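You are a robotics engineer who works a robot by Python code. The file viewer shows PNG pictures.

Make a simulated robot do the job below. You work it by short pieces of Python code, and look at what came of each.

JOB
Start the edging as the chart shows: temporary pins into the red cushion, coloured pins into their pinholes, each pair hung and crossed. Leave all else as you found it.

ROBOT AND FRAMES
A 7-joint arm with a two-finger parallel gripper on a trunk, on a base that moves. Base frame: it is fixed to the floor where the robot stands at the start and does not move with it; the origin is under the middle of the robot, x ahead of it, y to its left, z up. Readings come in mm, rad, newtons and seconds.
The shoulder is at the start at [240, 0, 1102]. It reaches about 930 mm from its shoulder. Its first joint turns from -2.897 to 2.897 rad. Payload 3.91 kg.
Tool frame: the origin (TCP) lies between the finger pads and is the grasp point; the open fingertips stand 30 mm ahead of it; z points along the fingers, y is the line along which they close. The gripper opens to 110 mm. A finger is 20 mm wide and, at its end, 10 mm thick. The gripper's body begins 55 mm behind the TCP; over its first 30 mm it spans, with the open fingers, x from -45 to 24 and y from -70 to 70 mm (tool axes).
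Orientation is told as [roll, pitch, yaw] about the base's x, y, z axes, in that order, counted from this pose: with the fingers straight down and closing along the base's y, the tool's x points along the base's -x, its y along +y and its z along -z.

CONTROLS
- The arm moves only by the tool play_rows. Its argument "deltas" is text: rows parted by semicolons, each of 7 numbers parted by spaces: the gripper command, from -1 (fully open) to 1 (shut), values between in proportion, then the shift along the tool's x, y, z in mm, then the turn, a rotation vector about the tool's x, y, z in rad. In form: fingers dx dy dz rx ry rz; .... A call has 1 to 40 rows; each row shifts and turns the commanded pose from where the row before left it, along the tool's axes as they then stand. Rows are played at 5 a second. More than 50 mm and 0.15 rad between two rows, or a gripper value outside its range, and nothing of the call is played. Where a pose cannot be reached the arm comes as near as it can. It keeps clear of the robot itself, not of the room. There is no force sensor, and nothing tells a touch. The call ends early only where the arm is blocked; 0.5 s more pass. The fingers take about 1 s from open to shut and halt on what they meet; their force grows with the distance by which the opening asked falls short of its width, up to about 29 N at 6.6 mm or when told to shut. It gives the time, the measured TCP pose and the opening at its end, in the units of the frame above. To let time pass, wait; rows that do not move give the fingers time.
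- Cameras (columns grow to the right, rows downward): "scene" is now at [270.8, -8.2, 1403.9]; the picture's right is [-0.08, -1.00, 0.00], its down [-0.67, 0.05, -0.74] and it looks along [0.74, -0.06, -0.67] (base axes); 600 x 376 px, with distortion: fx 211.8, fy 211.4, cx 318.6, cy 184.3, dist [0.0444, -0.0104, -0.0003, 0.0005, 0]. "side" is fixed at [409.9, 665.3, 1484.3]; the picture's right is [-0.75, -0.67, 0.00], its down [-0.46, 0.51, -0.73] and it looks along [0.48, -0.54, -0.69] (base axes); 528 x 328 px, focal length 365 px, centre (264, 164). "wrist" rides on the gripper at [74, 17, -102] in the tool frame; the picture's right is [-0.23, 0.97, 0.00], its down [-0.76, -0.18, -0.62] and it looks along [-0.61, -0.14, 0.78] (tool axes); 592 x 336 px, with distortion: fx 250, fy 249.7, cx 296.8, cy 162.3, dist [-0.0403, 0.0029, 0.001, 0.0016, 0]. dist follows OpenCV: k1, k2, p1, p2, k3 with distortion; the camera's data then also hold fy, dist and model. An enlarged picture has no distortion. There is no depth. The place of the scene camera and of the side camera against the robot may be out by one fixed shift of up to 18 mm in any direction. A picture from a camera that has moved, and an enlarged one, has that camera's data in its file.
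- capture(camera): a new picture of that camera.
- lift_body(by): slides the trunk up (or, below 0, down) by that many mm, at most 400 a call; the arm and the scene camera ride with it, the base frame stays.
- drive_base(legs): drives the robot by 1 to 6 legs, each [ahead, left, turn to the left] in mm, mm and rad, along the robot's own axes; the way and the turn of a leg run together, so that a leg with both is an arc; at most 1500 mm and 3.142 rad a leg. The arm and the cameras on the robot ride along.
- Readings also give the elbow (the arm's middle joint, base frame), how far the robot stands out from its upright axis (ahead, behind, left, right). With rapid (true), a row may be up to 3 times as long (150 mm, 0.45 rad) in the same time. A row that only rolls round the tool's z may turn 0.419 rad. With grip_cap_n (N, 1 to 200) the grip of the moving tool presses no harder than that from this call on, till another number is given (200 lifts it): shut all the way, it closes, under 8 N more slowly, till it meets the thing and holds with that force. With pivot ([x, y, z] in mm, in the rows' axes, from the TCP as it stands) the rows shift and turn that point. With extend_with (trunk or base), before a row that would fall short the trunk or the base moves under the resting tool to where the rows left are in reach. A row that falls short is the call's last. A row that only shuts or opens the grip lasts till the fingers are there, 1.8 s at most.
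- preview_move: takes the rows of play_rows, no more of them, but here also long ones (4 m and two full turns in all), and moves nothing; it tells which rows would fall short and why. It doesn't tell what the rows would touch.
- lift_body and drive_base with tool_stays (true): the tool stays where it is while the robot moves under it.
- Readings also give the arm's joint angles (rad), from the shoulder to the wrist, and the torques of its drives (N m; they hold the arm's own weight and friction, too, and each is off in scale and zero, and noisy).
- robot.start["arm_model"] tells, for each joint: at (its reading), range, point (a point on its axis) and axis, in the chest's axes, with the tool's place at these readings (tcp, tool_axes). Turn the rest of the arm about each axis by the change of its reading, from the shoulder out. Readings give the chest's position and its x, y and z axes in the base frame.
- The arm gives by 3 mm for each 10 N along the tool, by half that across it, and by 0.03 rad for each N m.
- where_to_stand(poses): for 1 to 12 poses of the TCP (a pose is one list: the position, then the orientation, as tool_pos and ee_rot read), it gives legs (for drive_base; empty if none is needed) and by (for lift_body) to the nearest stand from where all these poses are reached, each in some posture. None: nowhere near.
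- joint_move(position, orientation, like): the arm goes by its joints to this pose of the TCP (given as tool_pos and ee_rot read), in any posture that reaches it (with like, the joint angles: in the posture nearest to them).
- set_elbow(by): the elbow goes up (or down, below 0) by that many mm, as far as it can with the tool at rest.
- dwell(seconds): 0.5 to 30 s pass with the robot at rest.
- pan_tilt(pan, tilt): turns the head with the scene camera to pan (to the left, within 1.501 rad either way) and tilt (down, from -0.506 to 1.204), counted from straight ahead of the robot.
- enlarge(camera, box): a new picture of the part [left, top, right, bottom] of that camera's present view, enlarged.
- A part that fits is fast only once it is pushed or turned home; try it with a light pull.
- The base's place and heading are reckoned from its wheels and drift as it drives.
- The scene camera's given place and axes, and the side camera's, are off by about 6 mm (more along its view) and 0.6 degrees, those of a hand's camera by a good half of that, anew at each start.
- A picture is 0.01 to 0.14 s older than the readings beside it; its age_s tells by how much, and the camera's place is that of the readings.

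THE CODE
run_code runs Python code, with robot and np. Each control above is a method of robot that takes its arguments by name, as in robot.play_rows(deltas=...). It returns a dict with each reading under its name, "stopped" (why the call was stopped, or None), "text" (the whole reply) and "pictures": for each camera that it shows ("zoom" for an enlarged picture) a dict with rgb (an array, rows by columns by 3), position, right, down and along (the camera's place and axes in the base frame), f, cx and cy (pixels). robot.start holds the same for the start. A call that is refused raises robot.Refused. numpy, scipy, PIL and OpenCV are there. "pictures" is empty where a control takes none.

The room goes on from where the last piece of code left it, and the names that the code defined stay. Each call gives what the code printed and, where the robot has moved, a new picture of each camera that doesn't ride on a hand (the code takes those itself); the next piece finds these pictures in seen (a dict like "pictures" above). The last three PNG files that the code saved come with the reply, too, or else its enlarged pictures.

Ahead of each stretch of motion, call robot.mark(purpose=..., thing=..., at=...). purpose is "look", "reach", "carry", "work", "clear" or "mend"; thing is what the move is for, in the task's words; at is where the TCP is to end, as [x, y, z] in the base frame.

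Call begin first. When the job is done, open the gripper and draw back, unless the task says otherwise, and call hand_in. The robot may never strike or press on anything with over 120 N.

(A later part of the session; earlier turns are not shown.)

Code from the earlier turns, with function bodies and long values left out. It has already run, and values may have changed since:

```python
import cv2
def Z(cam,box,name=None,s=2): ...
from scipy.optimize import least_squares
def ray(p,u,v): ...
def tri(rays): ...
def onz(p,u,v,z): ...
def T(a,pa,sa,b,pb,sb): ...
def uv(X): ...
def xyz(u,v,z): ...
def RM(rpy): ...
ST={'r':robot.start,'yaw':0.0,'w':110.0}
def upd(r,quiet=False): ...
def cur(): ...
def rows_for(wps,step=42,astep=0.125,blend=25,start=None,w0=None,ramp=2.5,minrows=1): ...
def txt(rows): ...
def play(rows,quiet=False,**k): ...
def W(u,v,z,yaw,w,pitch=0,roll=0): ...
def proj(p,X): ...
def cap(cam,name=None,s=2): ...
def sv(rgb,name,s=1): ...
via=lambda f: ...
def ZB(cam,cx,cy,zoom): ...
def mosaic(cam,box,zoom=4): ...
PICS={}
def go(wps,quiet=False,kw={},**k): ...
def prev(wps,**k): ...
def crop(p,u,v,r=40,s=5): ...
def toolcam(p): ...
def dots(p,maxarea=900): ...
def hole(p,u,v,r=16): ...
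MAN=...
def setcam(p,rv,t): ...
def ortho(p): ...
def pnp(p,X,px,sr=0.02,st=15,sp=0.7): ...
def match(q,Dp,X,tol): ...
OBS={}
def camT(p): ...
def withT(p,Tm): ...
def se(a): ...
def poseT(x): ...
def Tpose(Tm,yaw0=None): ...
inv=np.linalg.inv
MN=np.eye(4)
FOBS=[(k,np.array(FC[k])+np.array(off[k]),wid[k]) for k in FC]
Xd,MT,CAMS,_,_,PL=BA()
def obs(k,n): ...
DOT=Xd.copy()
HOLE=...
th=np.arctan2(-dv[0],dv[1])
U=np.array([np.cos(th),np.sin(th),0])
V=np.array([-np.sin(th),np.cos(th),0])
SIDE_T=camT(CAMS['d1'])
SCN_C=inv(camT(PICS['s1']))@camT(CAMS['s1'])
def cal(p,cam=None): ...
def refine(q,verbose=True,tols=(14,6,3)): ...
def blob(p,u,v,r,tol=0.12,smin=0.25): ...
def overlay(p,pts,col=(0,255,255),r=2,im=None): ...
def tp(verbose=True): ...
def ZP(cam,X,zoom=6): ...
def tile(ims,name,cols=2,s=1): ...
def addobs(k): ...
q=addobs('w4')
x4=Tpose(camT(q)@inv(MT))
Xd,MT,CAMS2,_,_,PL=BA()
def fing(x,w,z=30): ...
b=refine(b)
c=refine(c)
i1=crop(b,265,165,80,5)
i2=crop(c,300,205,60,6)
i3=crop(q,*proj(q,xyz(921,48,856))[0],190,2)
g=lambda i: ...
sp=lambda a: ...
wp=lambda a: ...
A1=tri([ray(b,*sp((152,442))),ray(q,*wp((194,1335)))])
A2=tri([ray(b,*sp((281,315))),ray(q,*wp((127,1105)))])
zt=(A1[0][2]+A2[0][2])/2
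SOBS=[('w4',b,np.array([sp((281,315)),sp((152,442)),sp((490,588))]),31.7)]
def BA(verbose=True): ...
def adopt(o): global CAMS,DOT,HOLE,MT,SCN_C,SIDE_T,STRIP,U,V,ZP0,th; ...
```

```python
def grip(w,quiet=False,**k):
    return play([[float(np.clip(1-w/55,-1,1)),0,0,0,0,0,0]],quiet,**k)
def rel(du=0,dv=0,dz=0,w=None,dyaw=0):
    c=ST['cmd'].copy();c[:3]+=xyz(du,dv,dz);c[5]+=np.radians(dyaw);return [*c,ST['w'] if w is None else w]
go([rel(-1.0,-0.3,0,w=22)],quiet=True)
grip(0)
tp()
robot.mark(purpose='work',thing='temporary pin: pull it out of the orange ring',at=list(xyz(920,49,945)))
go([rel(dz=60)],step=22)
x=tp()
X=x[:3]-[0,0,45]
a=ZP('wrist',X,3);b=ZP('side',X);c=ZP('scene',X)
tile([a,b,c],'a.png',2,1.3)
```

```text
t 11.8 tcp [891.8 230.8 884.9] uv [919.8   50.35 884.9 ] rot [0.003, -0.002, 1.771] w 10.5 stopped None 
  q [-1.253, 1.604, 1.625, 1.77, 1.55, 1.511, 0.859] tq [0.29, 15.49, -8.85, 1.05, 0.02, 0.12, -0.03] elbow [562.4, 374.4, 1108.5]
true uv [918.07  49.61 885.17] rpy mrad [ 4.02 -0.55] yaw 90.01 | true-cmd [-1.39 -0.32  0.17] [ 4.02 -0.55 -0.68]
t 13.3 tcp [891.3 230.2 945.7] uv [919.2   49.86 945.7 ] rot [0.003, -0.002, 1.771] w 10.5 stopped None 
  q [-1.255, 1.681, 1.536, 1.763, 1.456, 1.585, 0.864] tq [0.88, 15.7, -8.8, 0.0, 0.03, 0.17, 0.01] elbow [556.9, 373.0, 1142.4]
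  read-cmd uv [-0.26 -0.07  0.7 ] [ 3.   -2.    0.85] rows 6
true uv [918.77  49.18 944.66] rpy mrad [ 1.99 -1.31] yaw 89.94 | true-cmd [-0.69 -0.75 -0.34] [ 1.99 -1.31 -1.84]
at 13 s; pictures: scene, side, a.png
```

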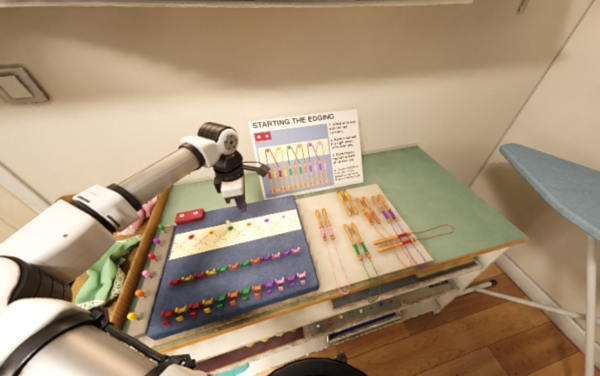

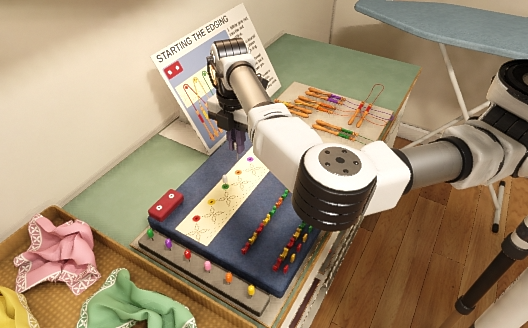

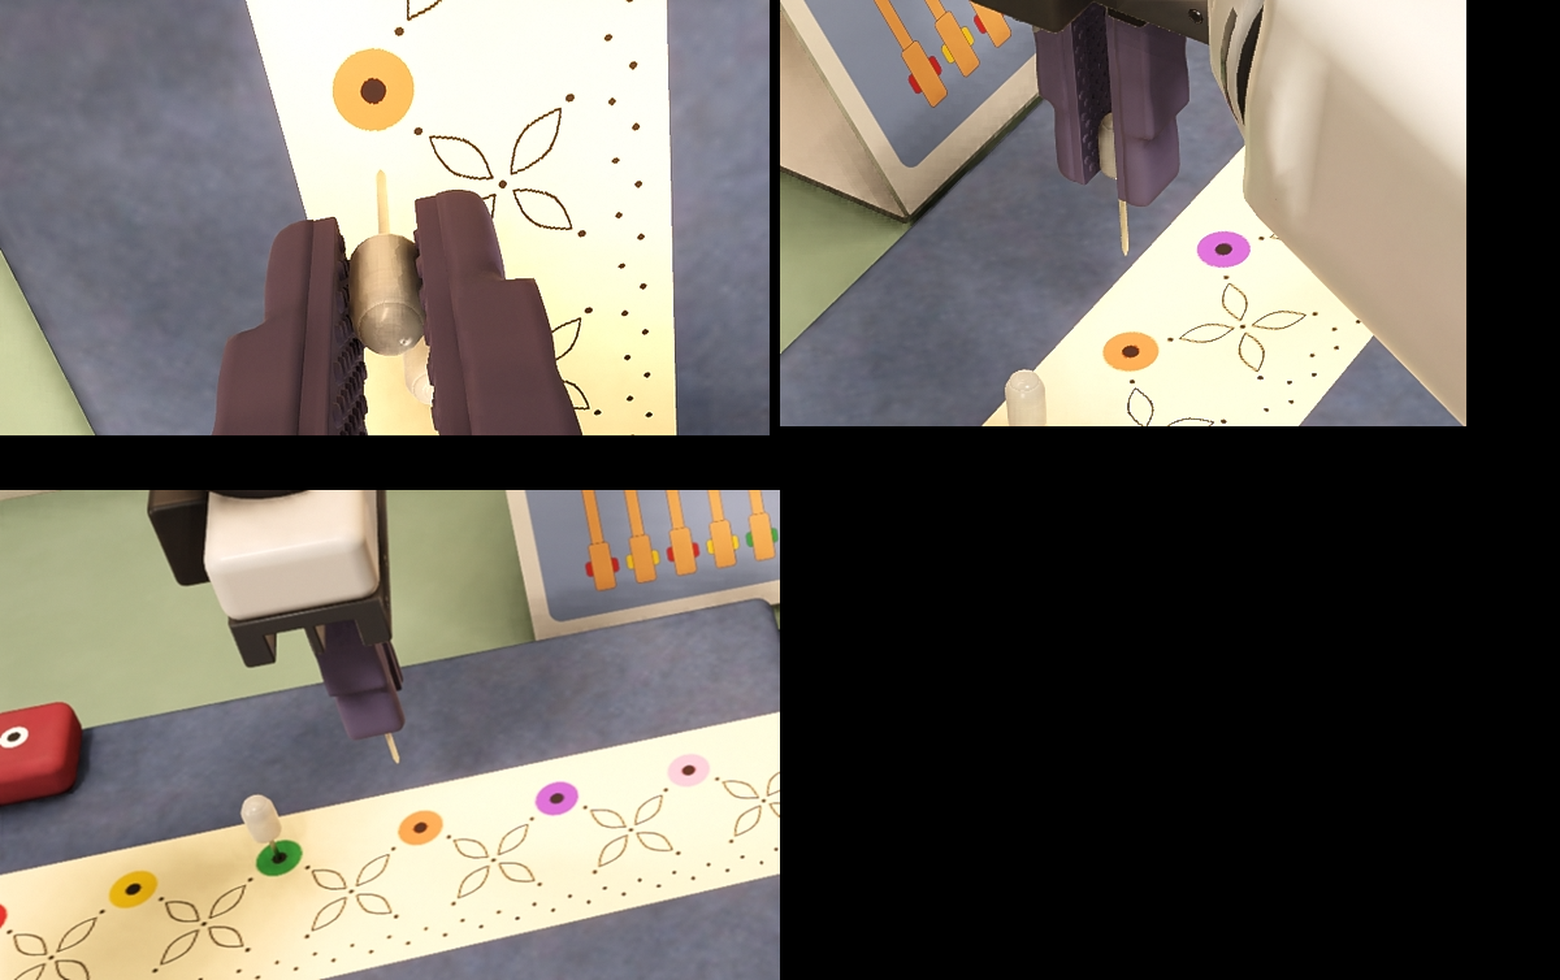

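```python
a=refine(a);c=refine(c)
def toolof(q): return Tpose(camT(q)@inv(MT))
def intool(x,X): return RM(x[3:]).T@(np.array(X)-x[:3])
xa=toolof(a);print('pnp tool',uv(xa[:3]),xa[3:5]*1e3)
X,e=tri([ray(a,381/1.3,169/1.3),ray(b,(1125.5-780)/1.3,256.5/1.3),ray(c,397.5/1.3,(765-488.8)/1.3)])
print(uv(X),e,'in tool',intool(xa,X))
X2,e=tri([ray(a,381/1.3,169/1.3),ray(b,(1125.5-780)/1.3,256.5/1.3)]);print(uv(X2),e)
# head bottom / shaft root
print(intool(xa,onz(a,381/1.3,169/1.3,X[2])))
TIP=intool(xa,X)
```

```text
refine n 23 res 0.041317317959540974
refine n 57 res 0.04447178679057223
pnp tool [919.21  49.62 945.45] [2.55 0.14]
[919.18  48.9  880.62] [np.float64(0.09857461298927077), np.float64(0.4054215732965998), np.float64(0.4762057593961143)] in tool [ 0.71 -0.14 64.83]
[919.32  48.8  880.97] [np.float64(0.07117627277297546), np.float64(0.07117627277306186)]
[ 0.7  -0.24 64.83]
at 13 s; pictures: none, as the robot has not moved
```

```python
def wpose(verbose=True,zoom=2.2):
    """tool pose from the pattern dots in the hand camera"""
    p=cal(cap('wrist'),'wrist');pr=proj(p,DOT);dep=(DOT-p['position'])@p['along']
    ok=(dep>50)&(pr[:,0]>5)&(pr[:,0]<587)&(pr[:,1]>3)&(pr[:,1]<205-0.1*pr[:,0])
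    xg=toolof(p)
    if ok.sum()<8: print('no dots');return xg,p,np.eye(4)
    c=np.median(pr[ok],0);q0=cal(ZB('wrist',c[0],min(c[1],100),zoom),'wrist');q=q0;D=dots(q)
    for tol in(9,5,2):
        i,px=match(q,D,DOT,tol)
        if len(i)<5: print('few dots');return xg,p,np.eye(4)
        q,_=pnp(q0,DOT[i],px,sr=0.0015,st=1.0,sp=0.15)
    x=toolof(q)
    if verbose: print('tool',uv(x[:3]),'tilt',x[3:5]*1e3,'yaw %.2f'%np.degrees(x[5]-th),'| -cmd',uv(x[:3]-ST['cmd'][:3]),'-given',uv(x[:3]-xg[:3]),'n',len(i),'res %.2f'%np.abs(proj(q,DOT[i])-px).mean())
    return x,q,camT(q)
def WZ(x,X,zoom=6):
    Tm=poseT(x)@MT;p=withT(cap('wrist'),Tm);c=proj(p,X)[0];q=withT(ZB('wrist',*c,zoom),Tm);q['cam']='wrist';return q
def mk(p,X,pts,r=40,s=5):
    c=proj(p,X)[0];im=crop(p,*c,r,s).copy()
    for P,col in pts:
        a=(proj(p,P)[0]-c+r)*s
        for dx,dy in((1,0),(-1,0),(0,1),(0,-1)): cv2.line(im,(int(a[0]+dx*5),int(a[1]+dy*5)),(int(a[0]+dx*16),int(a[1]+dy*16)),col,1)
    return im
VIEW={}
def pincheck(name,fn='a.png'):
    x,_,_=wpose();tip=x[:3]+RM(x[3:])@TIP;H=HOLE[name];goal=np.array([H[0],H[1],tip[2]])
    print('tip',uv(tip),'goal-tip',uv(goal-tip),'above',(tip[2]-H[2]).round(1))
    a=WZ(x,tip);b=ZP('side',tip);c=ZP('scene',tip)
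    try: c=refine(c,False)
    except Exception as e: pass
    pts=[(tip,(0,255,255)),(goal,(255,0,255)),(H,(0,255,0))]
    tile([mk(a,tip,pts,100,2),mk(b,tip,pts,40,5),mk(c,tip,pts,40,5)],fn,3,1.2)
    VIEW.update(x=x,a=a,b=b,c=c,tip=tip,goal=goal);return goal-tip
def over(name,h):
    H=uv(HOLE[name]);R=RM([0,0,th+np.pi/2]);t=uv(R@TIP);return W(H[0]-t[0],H[1]-t[1],H[2]+h-t[2],90,0)
robot.mark(purpose='carry',thing='temporary pin to the red cushion',at=over('c2',-19)[:3])
go([over('c2',22),over('c2',4)],blend=12,step=35)
d=pincheck('c2')
```

```text
t 15.3 tcp [935.6 399.5 930.8] uv [996.02 207.09 930.8 ] rot [0.003, -0.004, 1.77] w 10.5 stopped None 
  q [-1.208, 1.648, 1.583, 1.22, 1.496, 1.587, 1.361] tq [0.18, 18.85, -7.79, 0.85, 0.16, 0.07, 0.01] elbow [575.0, 365.6, 1130.5]
  read-cmd uv [ 0.09 -0.51  0.74] [ 3.   -4.    0.64] rows 8
tool [996.9  206.86 930.61] tilt [ 2.46 -0.11] yaw 90.00 | -cmd [ 0.97 -0.75  0.56] -given [ 2.01  0.34 -0.84] n 21 res 0.03
tip [996.88 206.15 865.78] goal-tip [-0.81  0.74  0.  ] above 4.6
at 15 s; pictures: scene, side, a.png
```

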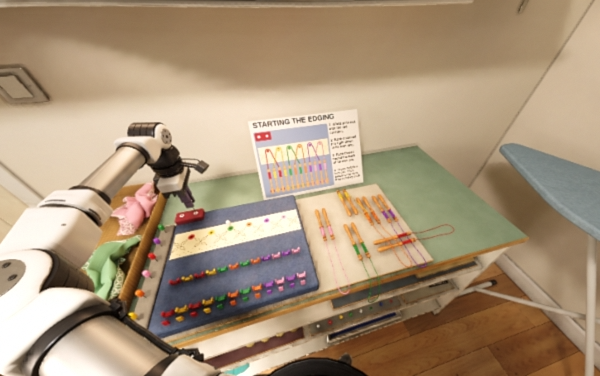

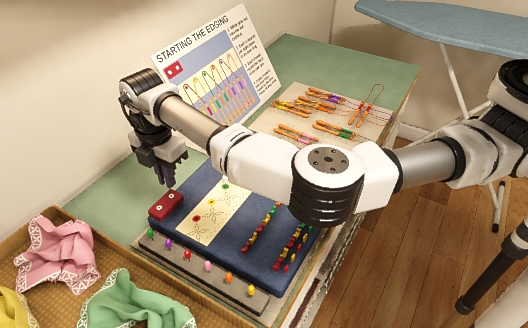

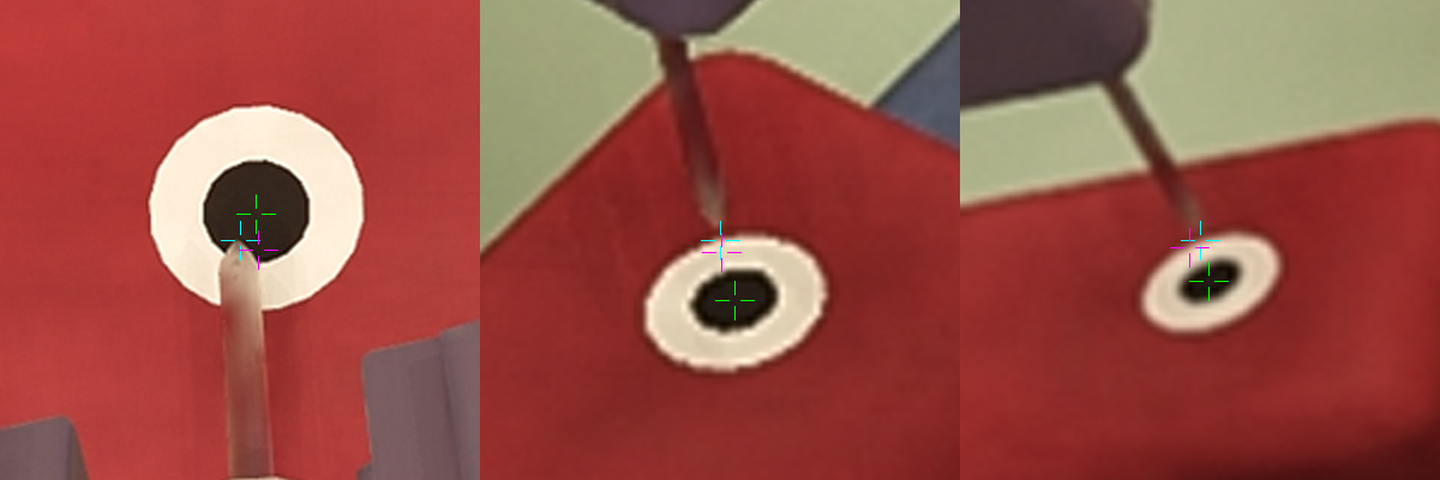

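```python
robot.mark(purpose='work',thing='temporary pin: push it into the red cushion',at=over('c2',-19)[:3])
du=uv(d)
go([rel(du[0],du[1],-3),rel(du[0],du[1],-(4.6+19+2))],step=8,blend=2,ramp=1.5)
x,_,_=wpose()
tip=x[:3]+RM(x[3:])@TIP;print('tip depth',HOLE['c2'][2]-tip[2])
X=HOLE['c2']+[0,0,15]
tile([WZ(x,X,4),ZP('side',X)],'a.png',2,1.3)
```

```text
t 16.5 tcp [935.1 400.3 906.5] uv [995.69 207.98 906.5 ] rot [-0.001, -0.005, 1.772] w 10.5 stopped None 
  q [-1.213, 1.616, 1.607, 1.234, 1.52, 1.552, 1.354] tq [1.06, 17.05, -6.97, 1.6, -0.46, 0.3, 0.07] elbow [572.4, 368.6, 1115.0]
  read-cmd uv [ 0.57 -0.37  2.04] [-1.   -5.    2.64] rows 5
tool [995.79 207.5  906.06] tilt [ 0.28 -4.03] yaw 90.06 | -cmd [ 0.67 -0.85  1.6 ] -given [ 1.12  0.1  -0.39] n 21 res 0.04
tip depth 19.99968038244606
at 17 s; pictures: scene, side, a.png
```

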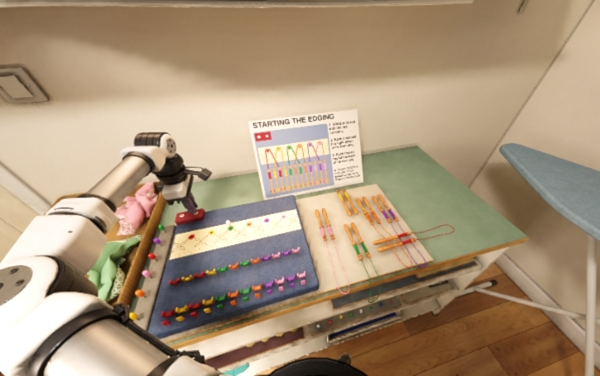

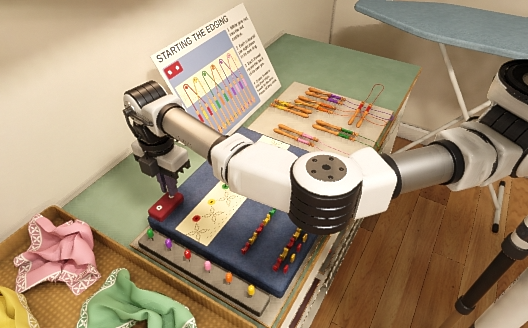

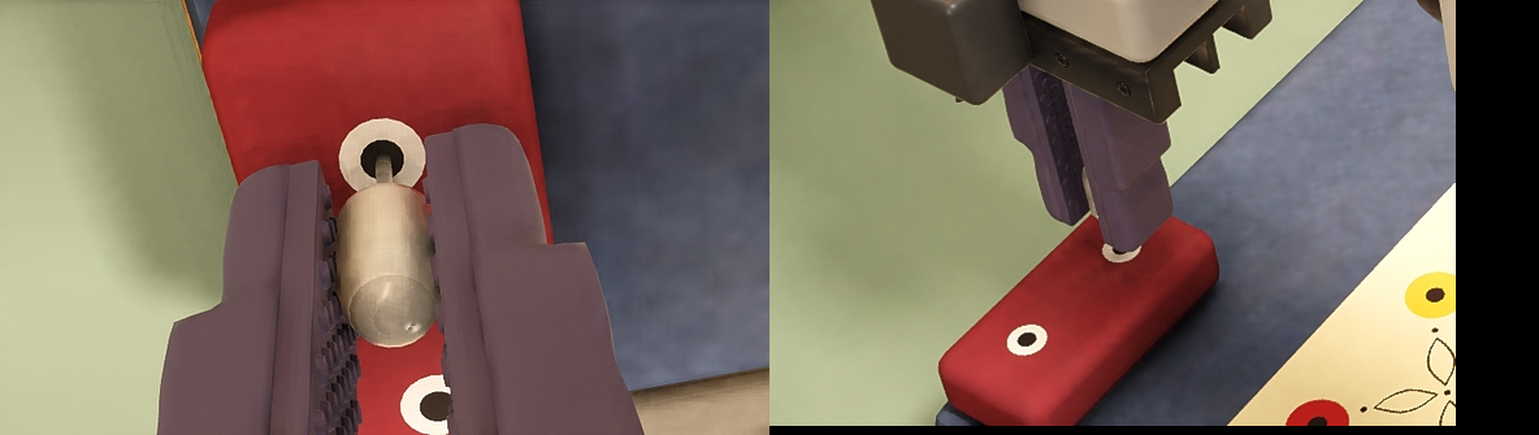

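```python
go([rel(dz=-3)],step=5,ramp=1)
x,_,_=wpose()
tip=x[:3]+RM(x[3:])@TIP;print('tip depth',HOLE['c2'][2]-tip[2])
tile([WZ(x,X,4),ZP('side',X)],'a.png',2,1.3)
```

```text
t 17.1 tcp [935.1 400.4 906.2] uv [995.71 208.07 906.2 ] rot [-0.001, -0.004, 1.772] w 10.5 stopped None 
  q [-1.213, 1.614, 1.607, 1.23, 1.52, 1.552, 1.358] tq [0.47, 14.78, -5.03, 0.7, -0.08, 0.1, 0.06] elbow [572.4, 368.6, 1115.0]
  read-cmd uv [ 0.59 -0.27  4.74] [-1.   -4.    2.64] rows 2
tool [995.77 207.63 905.78] tilt [-0.15 -1.89] yaw 90.01 | -cmd [ 0.66 -0.72  4.32] -given [ 1.05  0.05 -0.41] n 21 res 0.04
tip depth 20.27732185893865
at 17 s; pictures: scene, side, a.png
```

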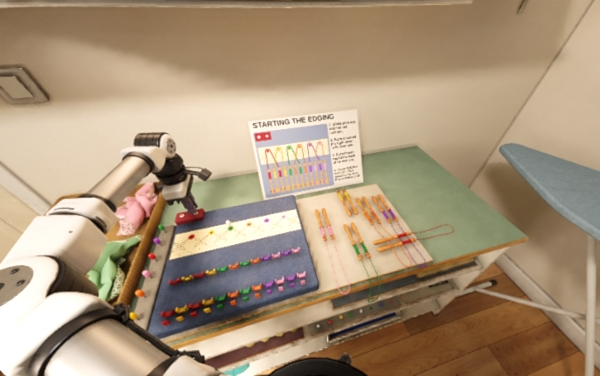

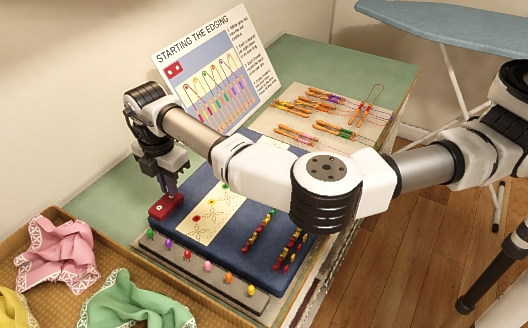

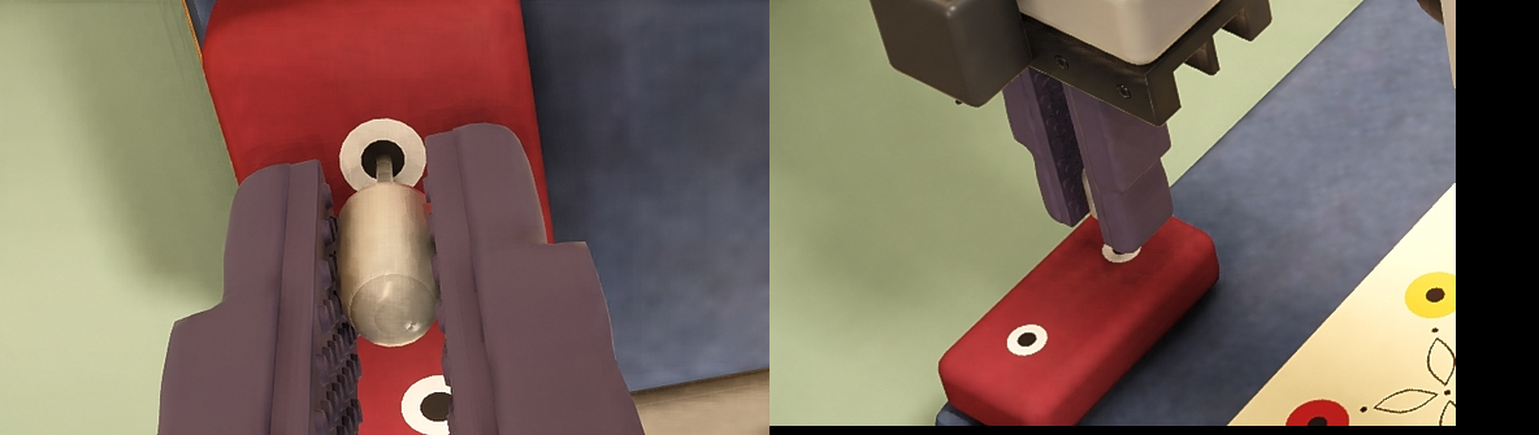

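```python
def release(up,w=30):
    rows=[[1-ST['w']/55,0,0,-up,0,0,0]] if up else []
    play(rows+[[1-w/55,0,0,0,0,0,0]],True);ST['cmd'][:3]+=RM(ST['cmd'][3:])@[0,0,-up]
robot.mark(purpose='clear',thing='temporary pin in the red cushion',at=list(ST['cmd'][:3]+[0,0,35]))
release(3.5)
g=uv(HOLE['green'])
robot.mark(purpose='reach',thing='temporary pin in the green ring',at=list(xyz(g[0],g[1],885)))
go([rel(dz=42),W(g[0]-0.6,g[1],935,90,30),W(g[0]-0.6,g[1],885,90,28)],blend=[14,22],step=38)
x,_,_=wpose()
X=HOLE['green']+[0,0,20]
tile([overlay(WZ(x,X,4),[HOLE['green']+[0,0,z] for z in(0,15,27,39)]),ZP('side',HOLE['c2']+[0,0,15])],'a.png',2,1.3)
```

```text
t 20.5 tcp [880.  282.6 882.8] uv [918.45 103.46 882.8 ] rot [0.003, -0.005, 1.772] w 28.6 stopped None 
  q [-1.328, 1.59, 1.628, 1.721, 1.562, 1.515, 0.981] tq [0.09, 15.77, -9.25, 1.1, -0.01, 0.2, 0.02] elbow [534.7, 385.9, 1109.2]
  read-cmd uv [-0.94 -1.27 -2.2 ] [ 3.   -5.    2.64] rows 8
tool [919.99 103.18 883.68] tilt [ 3.42 -3.44] yaw 90.02 | -cmd [ 0.59 -1.55 -1.32] -given [ 0.89 -0.24  0.29] n 23 res 0.04
at 21 s; pictures: scene, side, a.png
```

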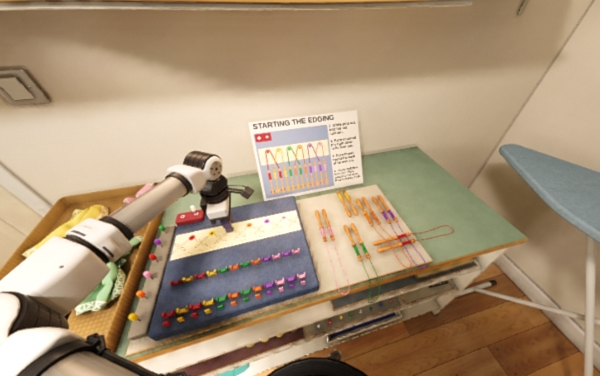

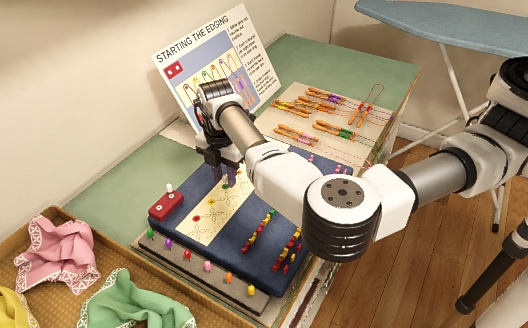

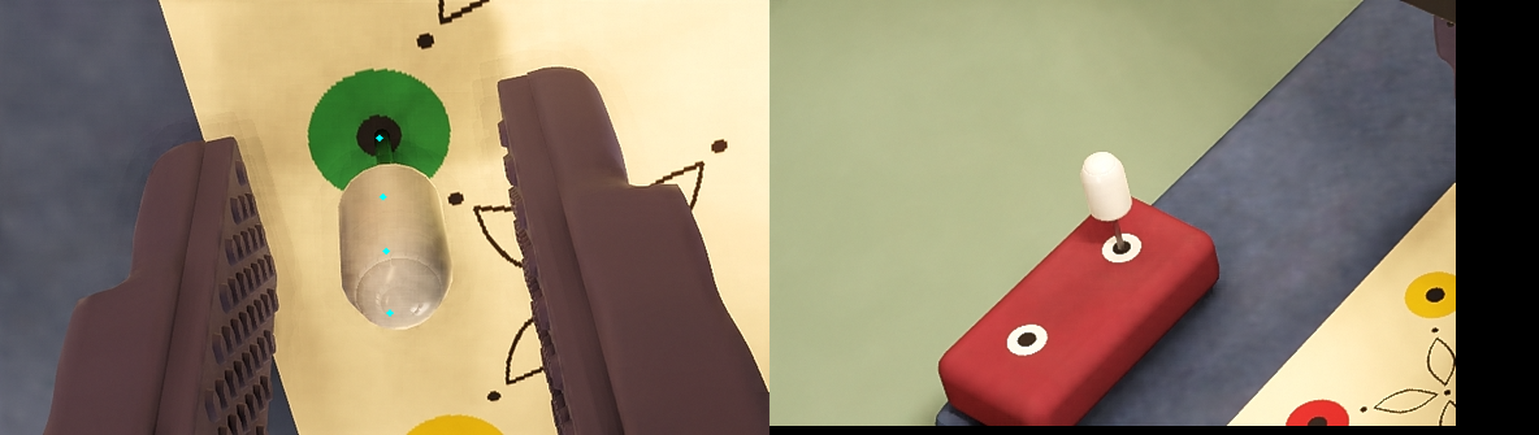

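```python
RN=['red','yellow','green','orange','purple','pink']
for i,n in enumerate(RN): HOLE[n]=xyz(920.03,216.87-56.06*i,838.85)
def pinclose(x,pu,pv,zt):
    d=np.array([pu,pv,zt])-uv(x[:3])
    go([rel(*d,w=20)],quiet=True,ramp=1);r=grip(0,True);print('closed w',r['grip_width'])
pinclose(x,919.2,104.6,884.8)
robot.mark(purpose='carry',thing='temporary pin to the red cushion',at=over('c1',-20)[:3])
TIP=np.array([0.2,0,65.3])
go([rel(dz=64),over('c1',24),over('c1',4)],blend=[28,12],step=34)
d=pincheck('c1')
```

```text
closed w 10.7
t 24.4 tcp [927.  438.5 930.9] uv [995.28 247.02 930.9 ] rot [0.003, -0.006, 1.772] w 10.7 stopped None 
  q [-1.216, 1.637, 1.588, 1.126, 1.506, 1.588, 1.463] tq [-0.36, 20.12, -7.84, 0.92, 0.14, 0.09, -0.03] elbow [573.6, 372.5, 1129.2]
  read-cmd uv [-0.83 -0.09  0.43] [ 3.   -6.    2.64] rows 10
tool [996.56 246.26 930.74] tilt [ 3.   -4.76] yaw 90.00 | -cmd [ 0.45 -0.85  0.27] -given [ 0.56 -0.36 -0.02] n 11 res 0.04
tip [996.36 246.37 865.44] goal-tip [-0.25  0.54  0.  ] above 4.3
at 24 s; pictures: scene, side, a.png
```

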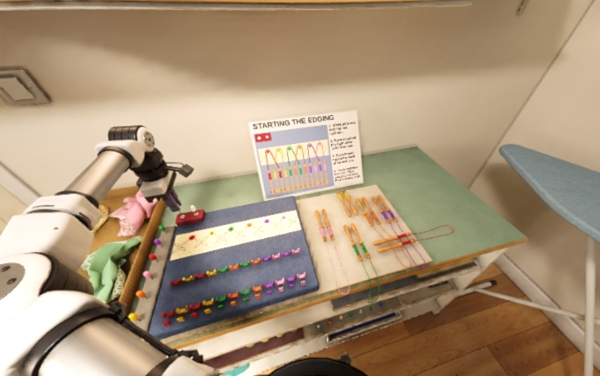

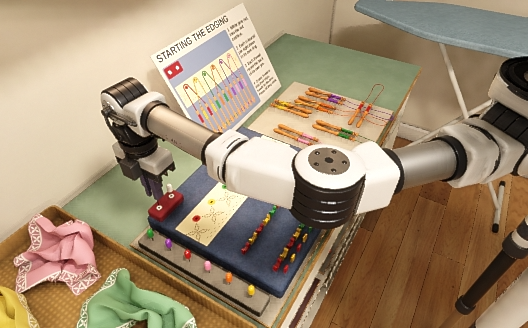

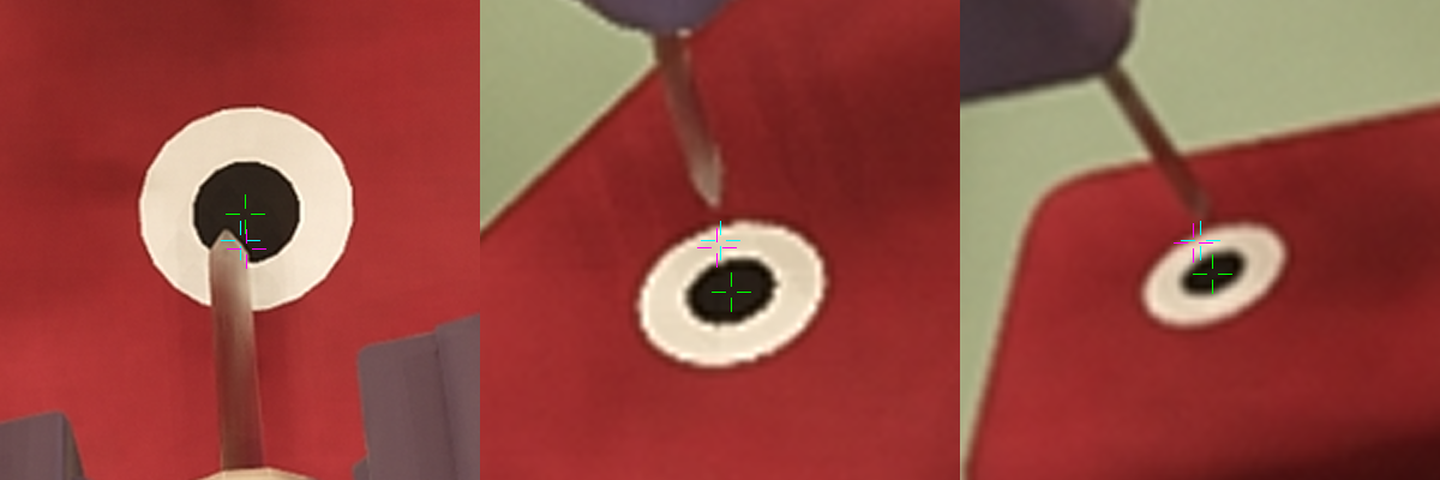

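```python
def fixtip(name,pw,ps=None,pc=None):
    global TIP
    v=VIEW;rays=[]
    for p,a,o,s in((v['a'],pw,0,2.4),(v['b'],ps,480,6),(v['c'],pc,960,6)):
        if a is None: continue
        c=proj(p,v['tip'])[0];rays.append(ray(p,c[0]+(a[0]-o-240)/s,c[1]+(a[1]-240)/s))
    if len(rays)>1:
        X,e=tri(rays);z=X[2]-0.3
    else: z=v['tip'][2];e=0
    o,dd=rays[0];X=o+dd*(z-o[2])/dd[2]
    TIP=intool(v['x'],X);H=HOLE[name];d=uv(H-X);print('TIP',TIP,'e',np.array(e),'hole-tip',d);return d
def insert(name,d,extra=3.5):
    robot.mark(purpose='work',thing=name+' pin: push it right down',at=list(ST['cmd'][:3]+xyz(d[0],d[1],d[2]-20)))
    go([rel(d[0],d[1],d[2]+1.5),rel(d[0],d[1],d[2]-20-extra)],step=8,blend=1.5,ramp=1.5,quiet=True)
    x,_,_=wpose();tip=x[:3]+RM(x[3:])@TIP;print('tip depth %.1f'%(HOLE[name][2]-tip[2]),'lateral',uv(tip-HOLE[name])[:2],'tq',ST['r']['joint torques'],ST['r']['stopped'])
    return x
d=fixtip('c1',(226,229),(716,208),(1207,217))
x=insert('c1',d)
X=HOLE['c1']+[0,0,15]
tile([WZ(x,X,4),ZP('side',X)],'a.png',2,1.2)
```

```text
TIP [ 1.5  -0.47 63.95] e [0.34 0.23 0.24] hole-tip [-0.72  1.84 -5.61]
few dots
tip depth 18.9 lateral [-2.29 -1.  ] tq [0.35, 15.05, -4.52, 0.57, 0.22, 0.03, -0.03] None
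at 26 s; pictures: scene, side, a.png
```

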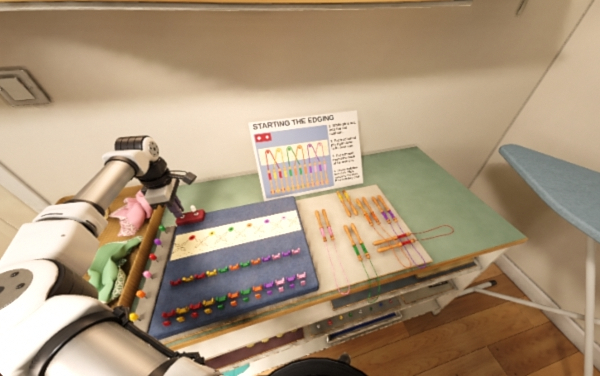

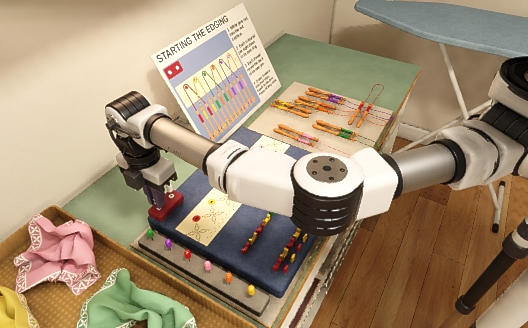

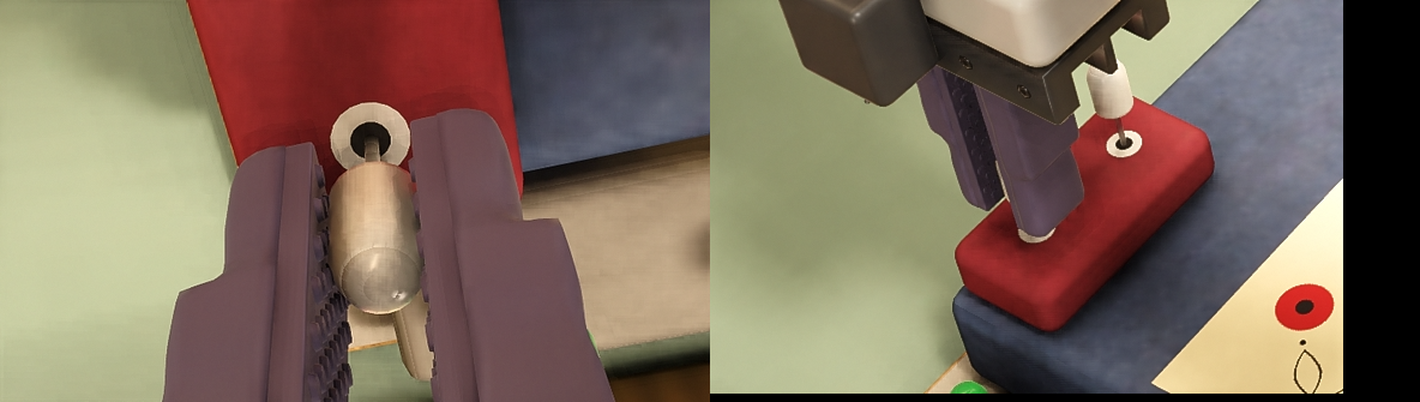

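```python
STRIP={'green':972.6,'purple':922.5,'red':872.6,'pink':822.6,'orange':772.6,'yellow':722.4}
def headoff(fn=None):
    """where the coloured head is in the tool frame"""
    p=withT(cap('wrist'),MT);c=proj(p,[0,0,19])[0];q=withT(ZB('wrist',*c,4),MT);c=proj(q,[0,0,21])[0]
    m,x0,y0=blob(q,*c,110,tol=0.085);yy,xx=np.nonzero(m);cu,cv=xx.mean()+x0+.5,yy.mean()+y0+.5
    o,d=ray(q,cu,cv);X=o+d*(19-o[2])/d[2]
    im=q['rgb'].copy();cs,_=cv2.findContours(m.astype(np.uint8),cv2.RETR_EXTERNAL,cv2.CHAIN_APPROX_NONE);cv2.drawContours(im,cs,-1,(0,255,255),1,offset=(x0,y0))
    print('head in tool',X,'area',m.sum());return X,im
def topin(n,zc=935):
    robot.mark(purpose='reach',thing=n+' pin',at=list(xyz(STRIP[n],303,869.7)))
    c=uv(ST['cmd'][:3])
    go([W(c[0],c[1],zc,90,30),W(STRIP[n]-0.3,303.8,zc-5,90,30),W(STRIP[n]-0.3,303.8,870,90,28)],blend=[14,25],step=42)
robot.mark(purpose='clear',thing='temporary pin in the red cushion',at=list(ST['cmd'][:3]+[0,0,40]))
release(3.5)
topin('green',948)
x=tp();Xh,im=headoff()
s=ZP('side',HOLE['c1']+[0,-10,10])
tile([im,overlay(s,[HOLE[k]+[0,0,z] for k in('c1','c2') for z in(0,26)],r=1)],'a.png',2,1.2)
```

```text
t 29.0 tcp [893.8 488.1 868.8] uv [972.52 302.2  868.8 ] rot [0.002, -0.002, 1.769] w 27.9 stopped None 
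  q [-1.288, 1.559, 1.641, 1.086, 1.552, 1.504, 1.576] tq [-0.02, 21.06, -7.37, 1.63, 0.02, 0.22, -0.01] elbow [545.8, 380.1, 1096.0]
  read-cmd uv [ 0.22 -1.6  -1.2 ] [ 2.   -2.   -0.36] rows 7
true uv [971.68 302.47 871.08] rpy mrad [ 1.69 -2.78] yaw 90.02 | true-cmd [-0.62 -1.33  1.08] [ 1.69 -2.78  0.28]
head in tool [-0.14 -0.   19.  ] area 6348
at 29 s; pictures: scene, side, a.png
```

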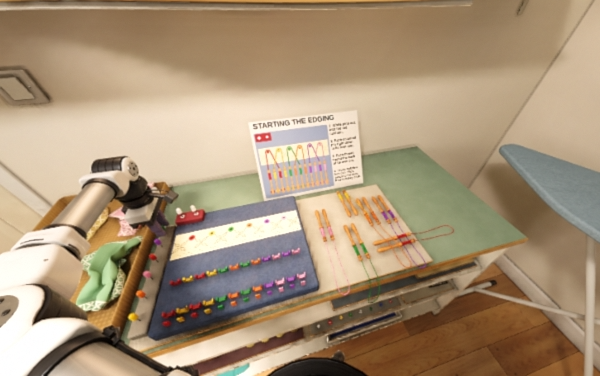

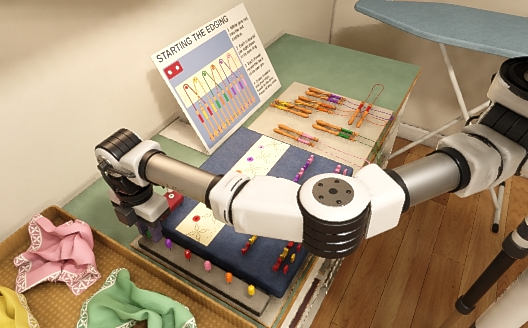

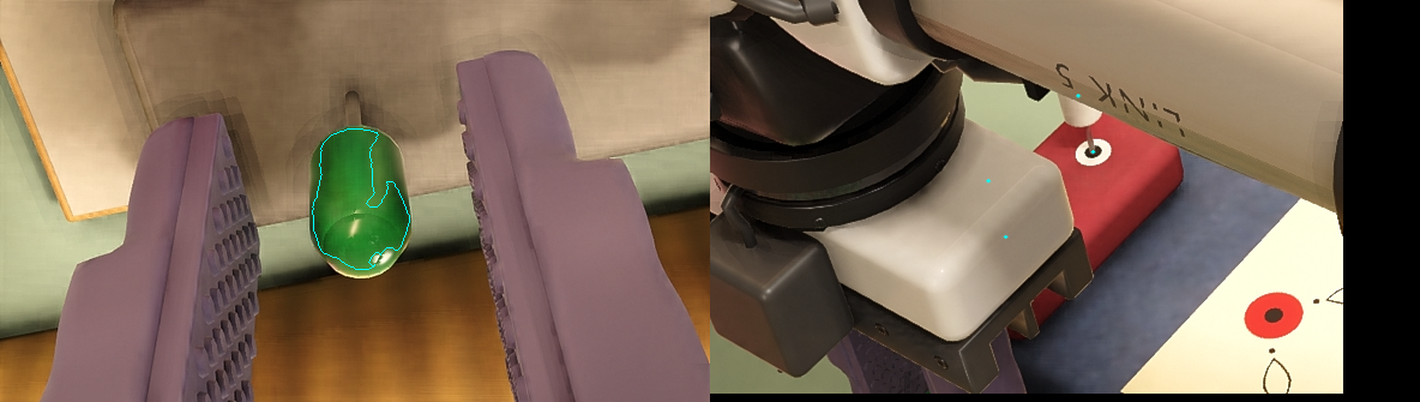

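```python
def carrypin(n,zc=955):
    global TIP
    r=grip(0,True);print('closed w',r['grip_width'])
    TIP=np.array([0.3,0,65.0])
    robot.mark(purpose='carry',thing=n+' pin to its pinhole',at=over(n,-20)[:3])
    c=uv(ST['cmd'][:3]);o=np.array(over(n,4));o[:3]+=xyz(-0.4,0.8,0);o2=o.copy();o2[2]=zc-3
    go([W(c[0],c[1],zc,90,0),o2,o],blend=[35,22],step=40)
    return pincheck(n)
d=carrypin('green')
```

```text
closed w 10.7
t 32.6 tcp [879.8 284.7 909. ] uv [918.67 105.56 909.  ] rot [0.002, 0.0, 1.77] w 10.7 stopped None 
  q [-1.333, 1.641, 1.602, 1.721, 1.504, 1.532, 0.988] tq [-0.54, 15.89, -9.02, 0.95, 0.11, 0.02, 0.04] elbow [533.5, 387.1, 1126.4]
  read-cmd uv [-0.96 -0.29  1.15] [2.   0.   0.64] rows 11
tool [919.83 104.12 908.64] tilt [ 2.96 -0.59] yaw 90.01 | -cmd [ 0.2  -1.73  0.79] -given [ 1.58 -0.63  1.03] n 27 res 0.03
tip [919.64 103.86 843.64] goal-tip [0.39 0.89 0.  ] above 4.8
at 33 s; pictures: scene, side, a.png
```

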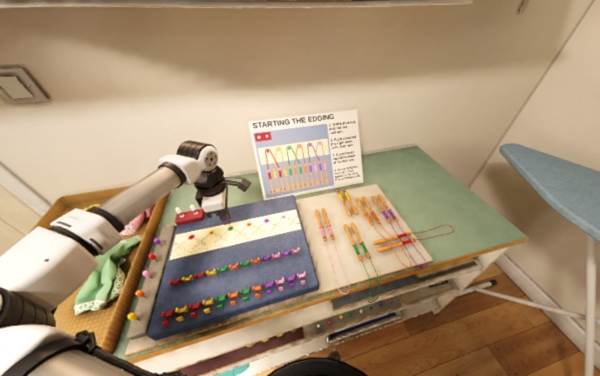

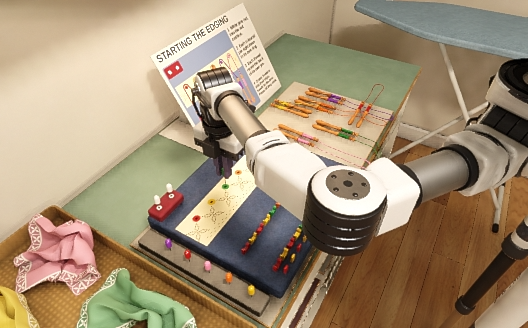

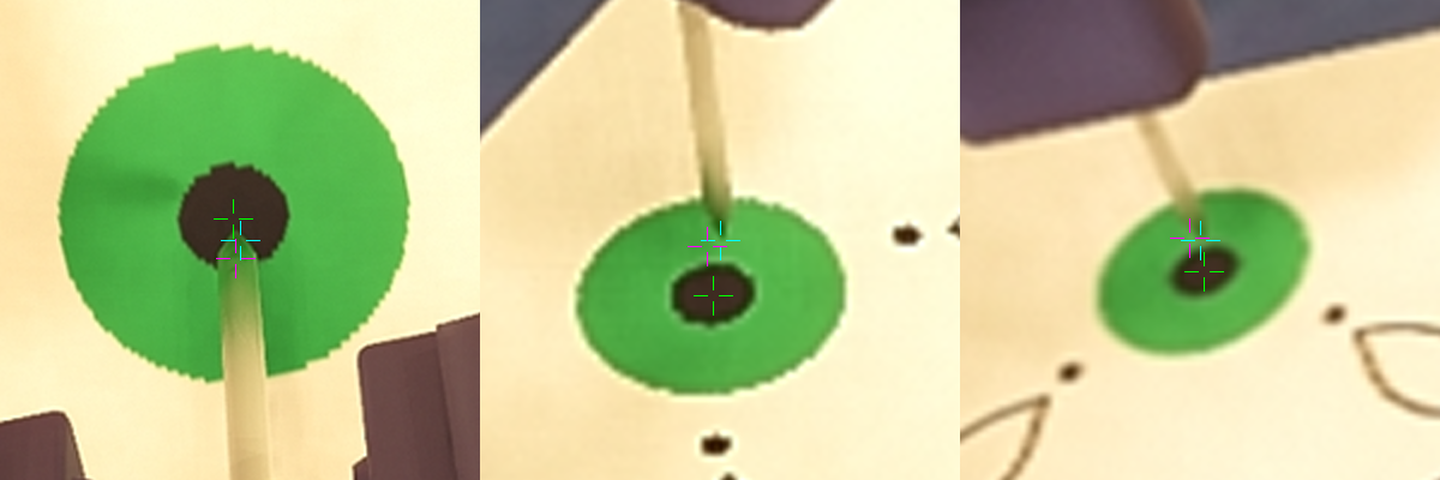

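```python
d=fixtip('green',(237,234),(720,239),(1203,238))
x=insert('green',d)
def depth(n,x): return HOLE[n][2]-(x[:3]+RM(x[3:])@TIP)[2]
def nextpin(n,x,nx):
    X=HOLE[n]+[0,0,15];i0=WZ(x,X,4)
    assert 19<depth(n,x)<21.5
    robot.mark(purpose='clear',thing=n+' pin',at=list(ST['cmd'][:3]+[0,0,40]))
    release(3.5);topin(nx,928)
    Xh,im=headoff();tile([i0,im],'b.png',2,1);return Xh
Xh=nextpin('green',x,'purple')
```

```text
TIP [ 0.46 -0.11 65.43] e [0.08 0.05 0.08] hole-tip [ 0.28  1.05 -4.36]
tool [919.91 105.31 885.86] tilt [-1.17  0.36] yaw 89.97 | -cmd [-0.   -1.59  5.87] -given [ 0.93  0.16 -0.3 ] n 24 res 0.08
tip depth 18.4 lateral [0.06 0.08] tq [0.13, 12.3, -4.59, 0.18, 0.46, 0.07, 0.02] None
Traceback (most recent call last):
  File "code32", line 10, in <module>
    Xh=nextpin('green',x,'purple')
  File "code32", line 6, in nextpin
    assert 19<depth(n,x)<21.5
           ^^^^^^^^^^^^^^^^^^
AssertionError
at 34 s; pictures: scene, side, 212_zoom.png, 214_zoom.png
```

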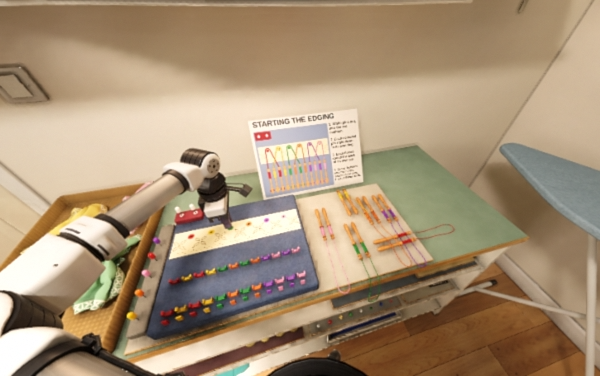

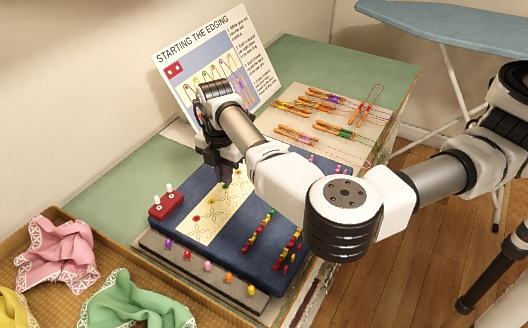

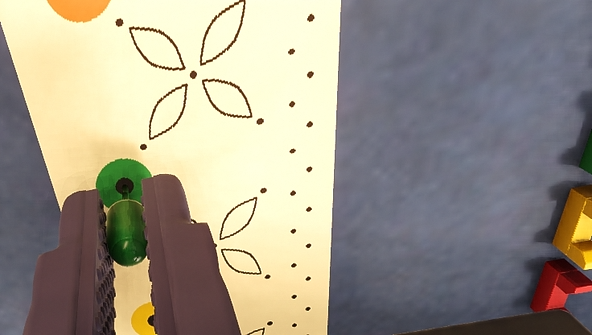

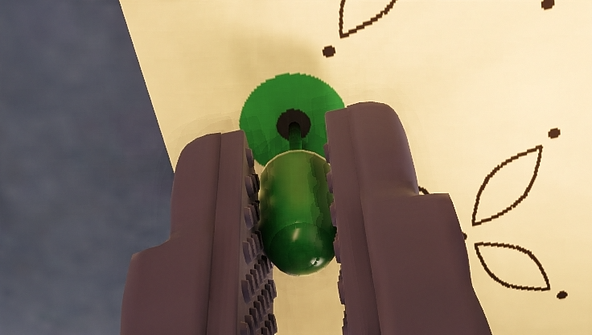

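```python
def capsule_outline(p,base,z0=15.6,z1=39.5,r=6.5,im=None,col=(0,255,255),s=1):
    pts=[]
    for z,rr in [(z0,r*0.8),(z0+1.5,r),(z1-6.5,r),(z1-3.2,r*.87),(z1-1,r*.53),(z1,0.1)]:
        for a in np.linspace(0,2*np.pi,32): pts.append(base+[rr*np.cos(a),rr*np.sin(a),z])
    h=cv2.convexHull(((proj(p,np.array(pts))*s-.5)*16).astype(np.int32))
    cv2.polylines(im,[h],True,col,1,cv2.LINE_AA,4);return im
def showpin(p,base,r=45,s=4,**k):
    c=proj(p,base+[0,0,20])[0];im=crop(p,*c,r,s).copy();q=dict(p);q['cx']=p['cx']-c[0]+r;q['cy']=p['cy']-c[1]+r
    return capsule_outline(q,base,im=im,s=s,**k)
sA=ZP('side',HOLE['c1']+[0,-10,10]);cA=refine(ZP('scene',HOLE['red']+[20,-20,10],5))
wA=WZ(x,HOLE['green']+[0,0,20],4)
tile([showpin(CAMS['d1'],HOLE['green']),showpin(sA,HOLE['c1']),showpin(sA,HOLE['c2']),showpin(CAMS['w4'],HOLE['orange'],90,2),showpin(wA,HOLE['green'],90,2),showpin(cA,HOLE['c1'])],'a.png',3,1.2)
```

```text
refine n 52 res 0.03681119242429832
at 34 s; pictures: a.png
```

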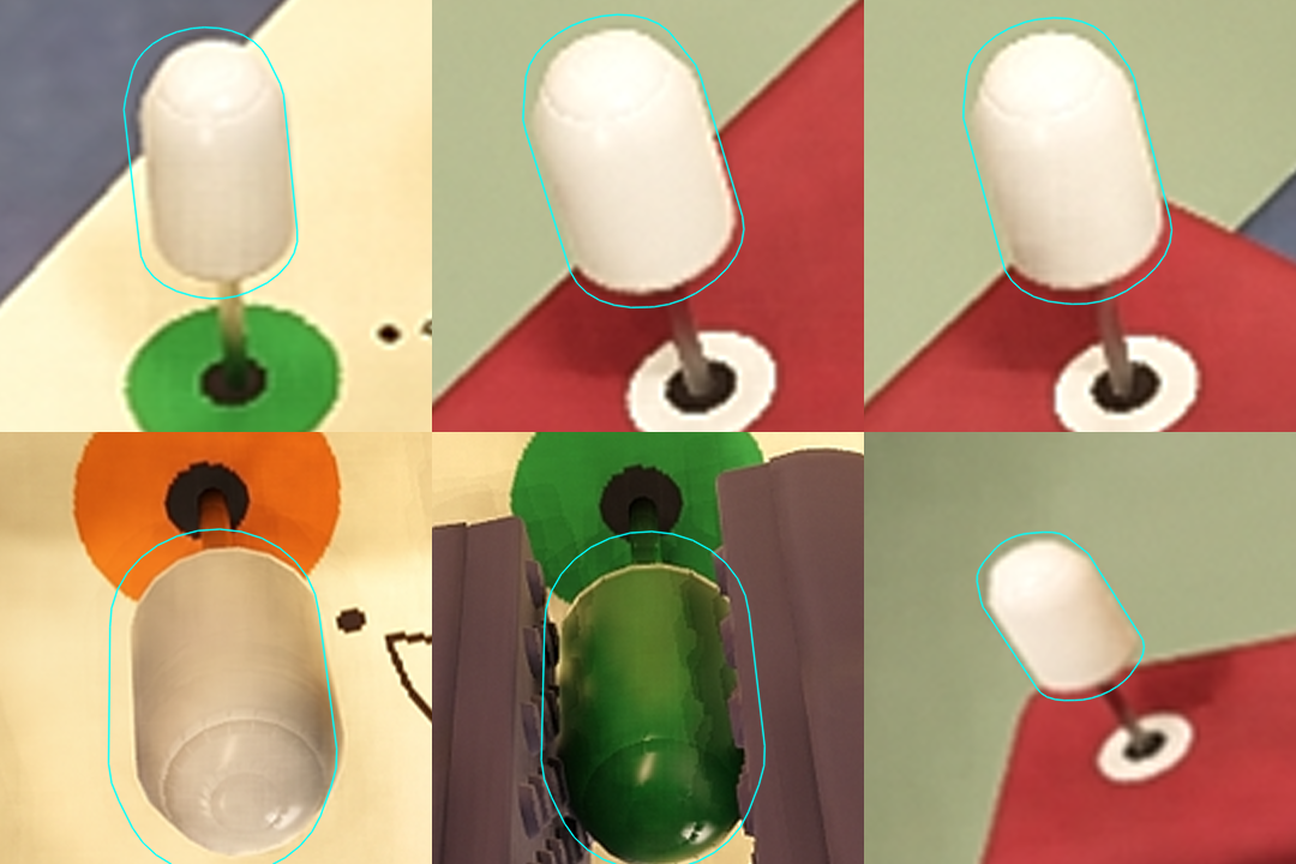

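```python
go([rel(dz=-2.5)],step=5,ramp=1)
x,_,_=wpose();print('depth',depth('green',x))
wB=WZ(x,HOLE['green']+[0,0,20],4)
tile([showpin(wA,HOLE['green'],90,2),showpin(wB,HOLE['green'],90,2)],'a.png',3,1.2)
```

```text
t 34.2 tcp [880.8 285.5 885.9] uv [919.81 106.14 885.9 ] rot [-0.002, 0.0, 1.768] w 10.7 stopped None 
  q [-1.332, 1.607, 1.625, 1.716, 1.541, 1.511, 0.991] tq [-0.06, 10.11, -1.75, 0.29, 0.65, -0.06, 0.02] elbow [534.9, 388.5, 1109.2]
  read-cmd uv [-0.1  -0.76  8.41] [-2.    0.   -1.36] rows 1
tool [919.97 105.37 885.85] tilt [-1.7   1.49] yaw 89.95 | -cmd [ 0.06 -1.53  8.36] -given [ 0.96  0.1  -0.35] n 24 res 0.08
depth 18.428744334646012
at 34 s; pictures: scene, side, a.png
```

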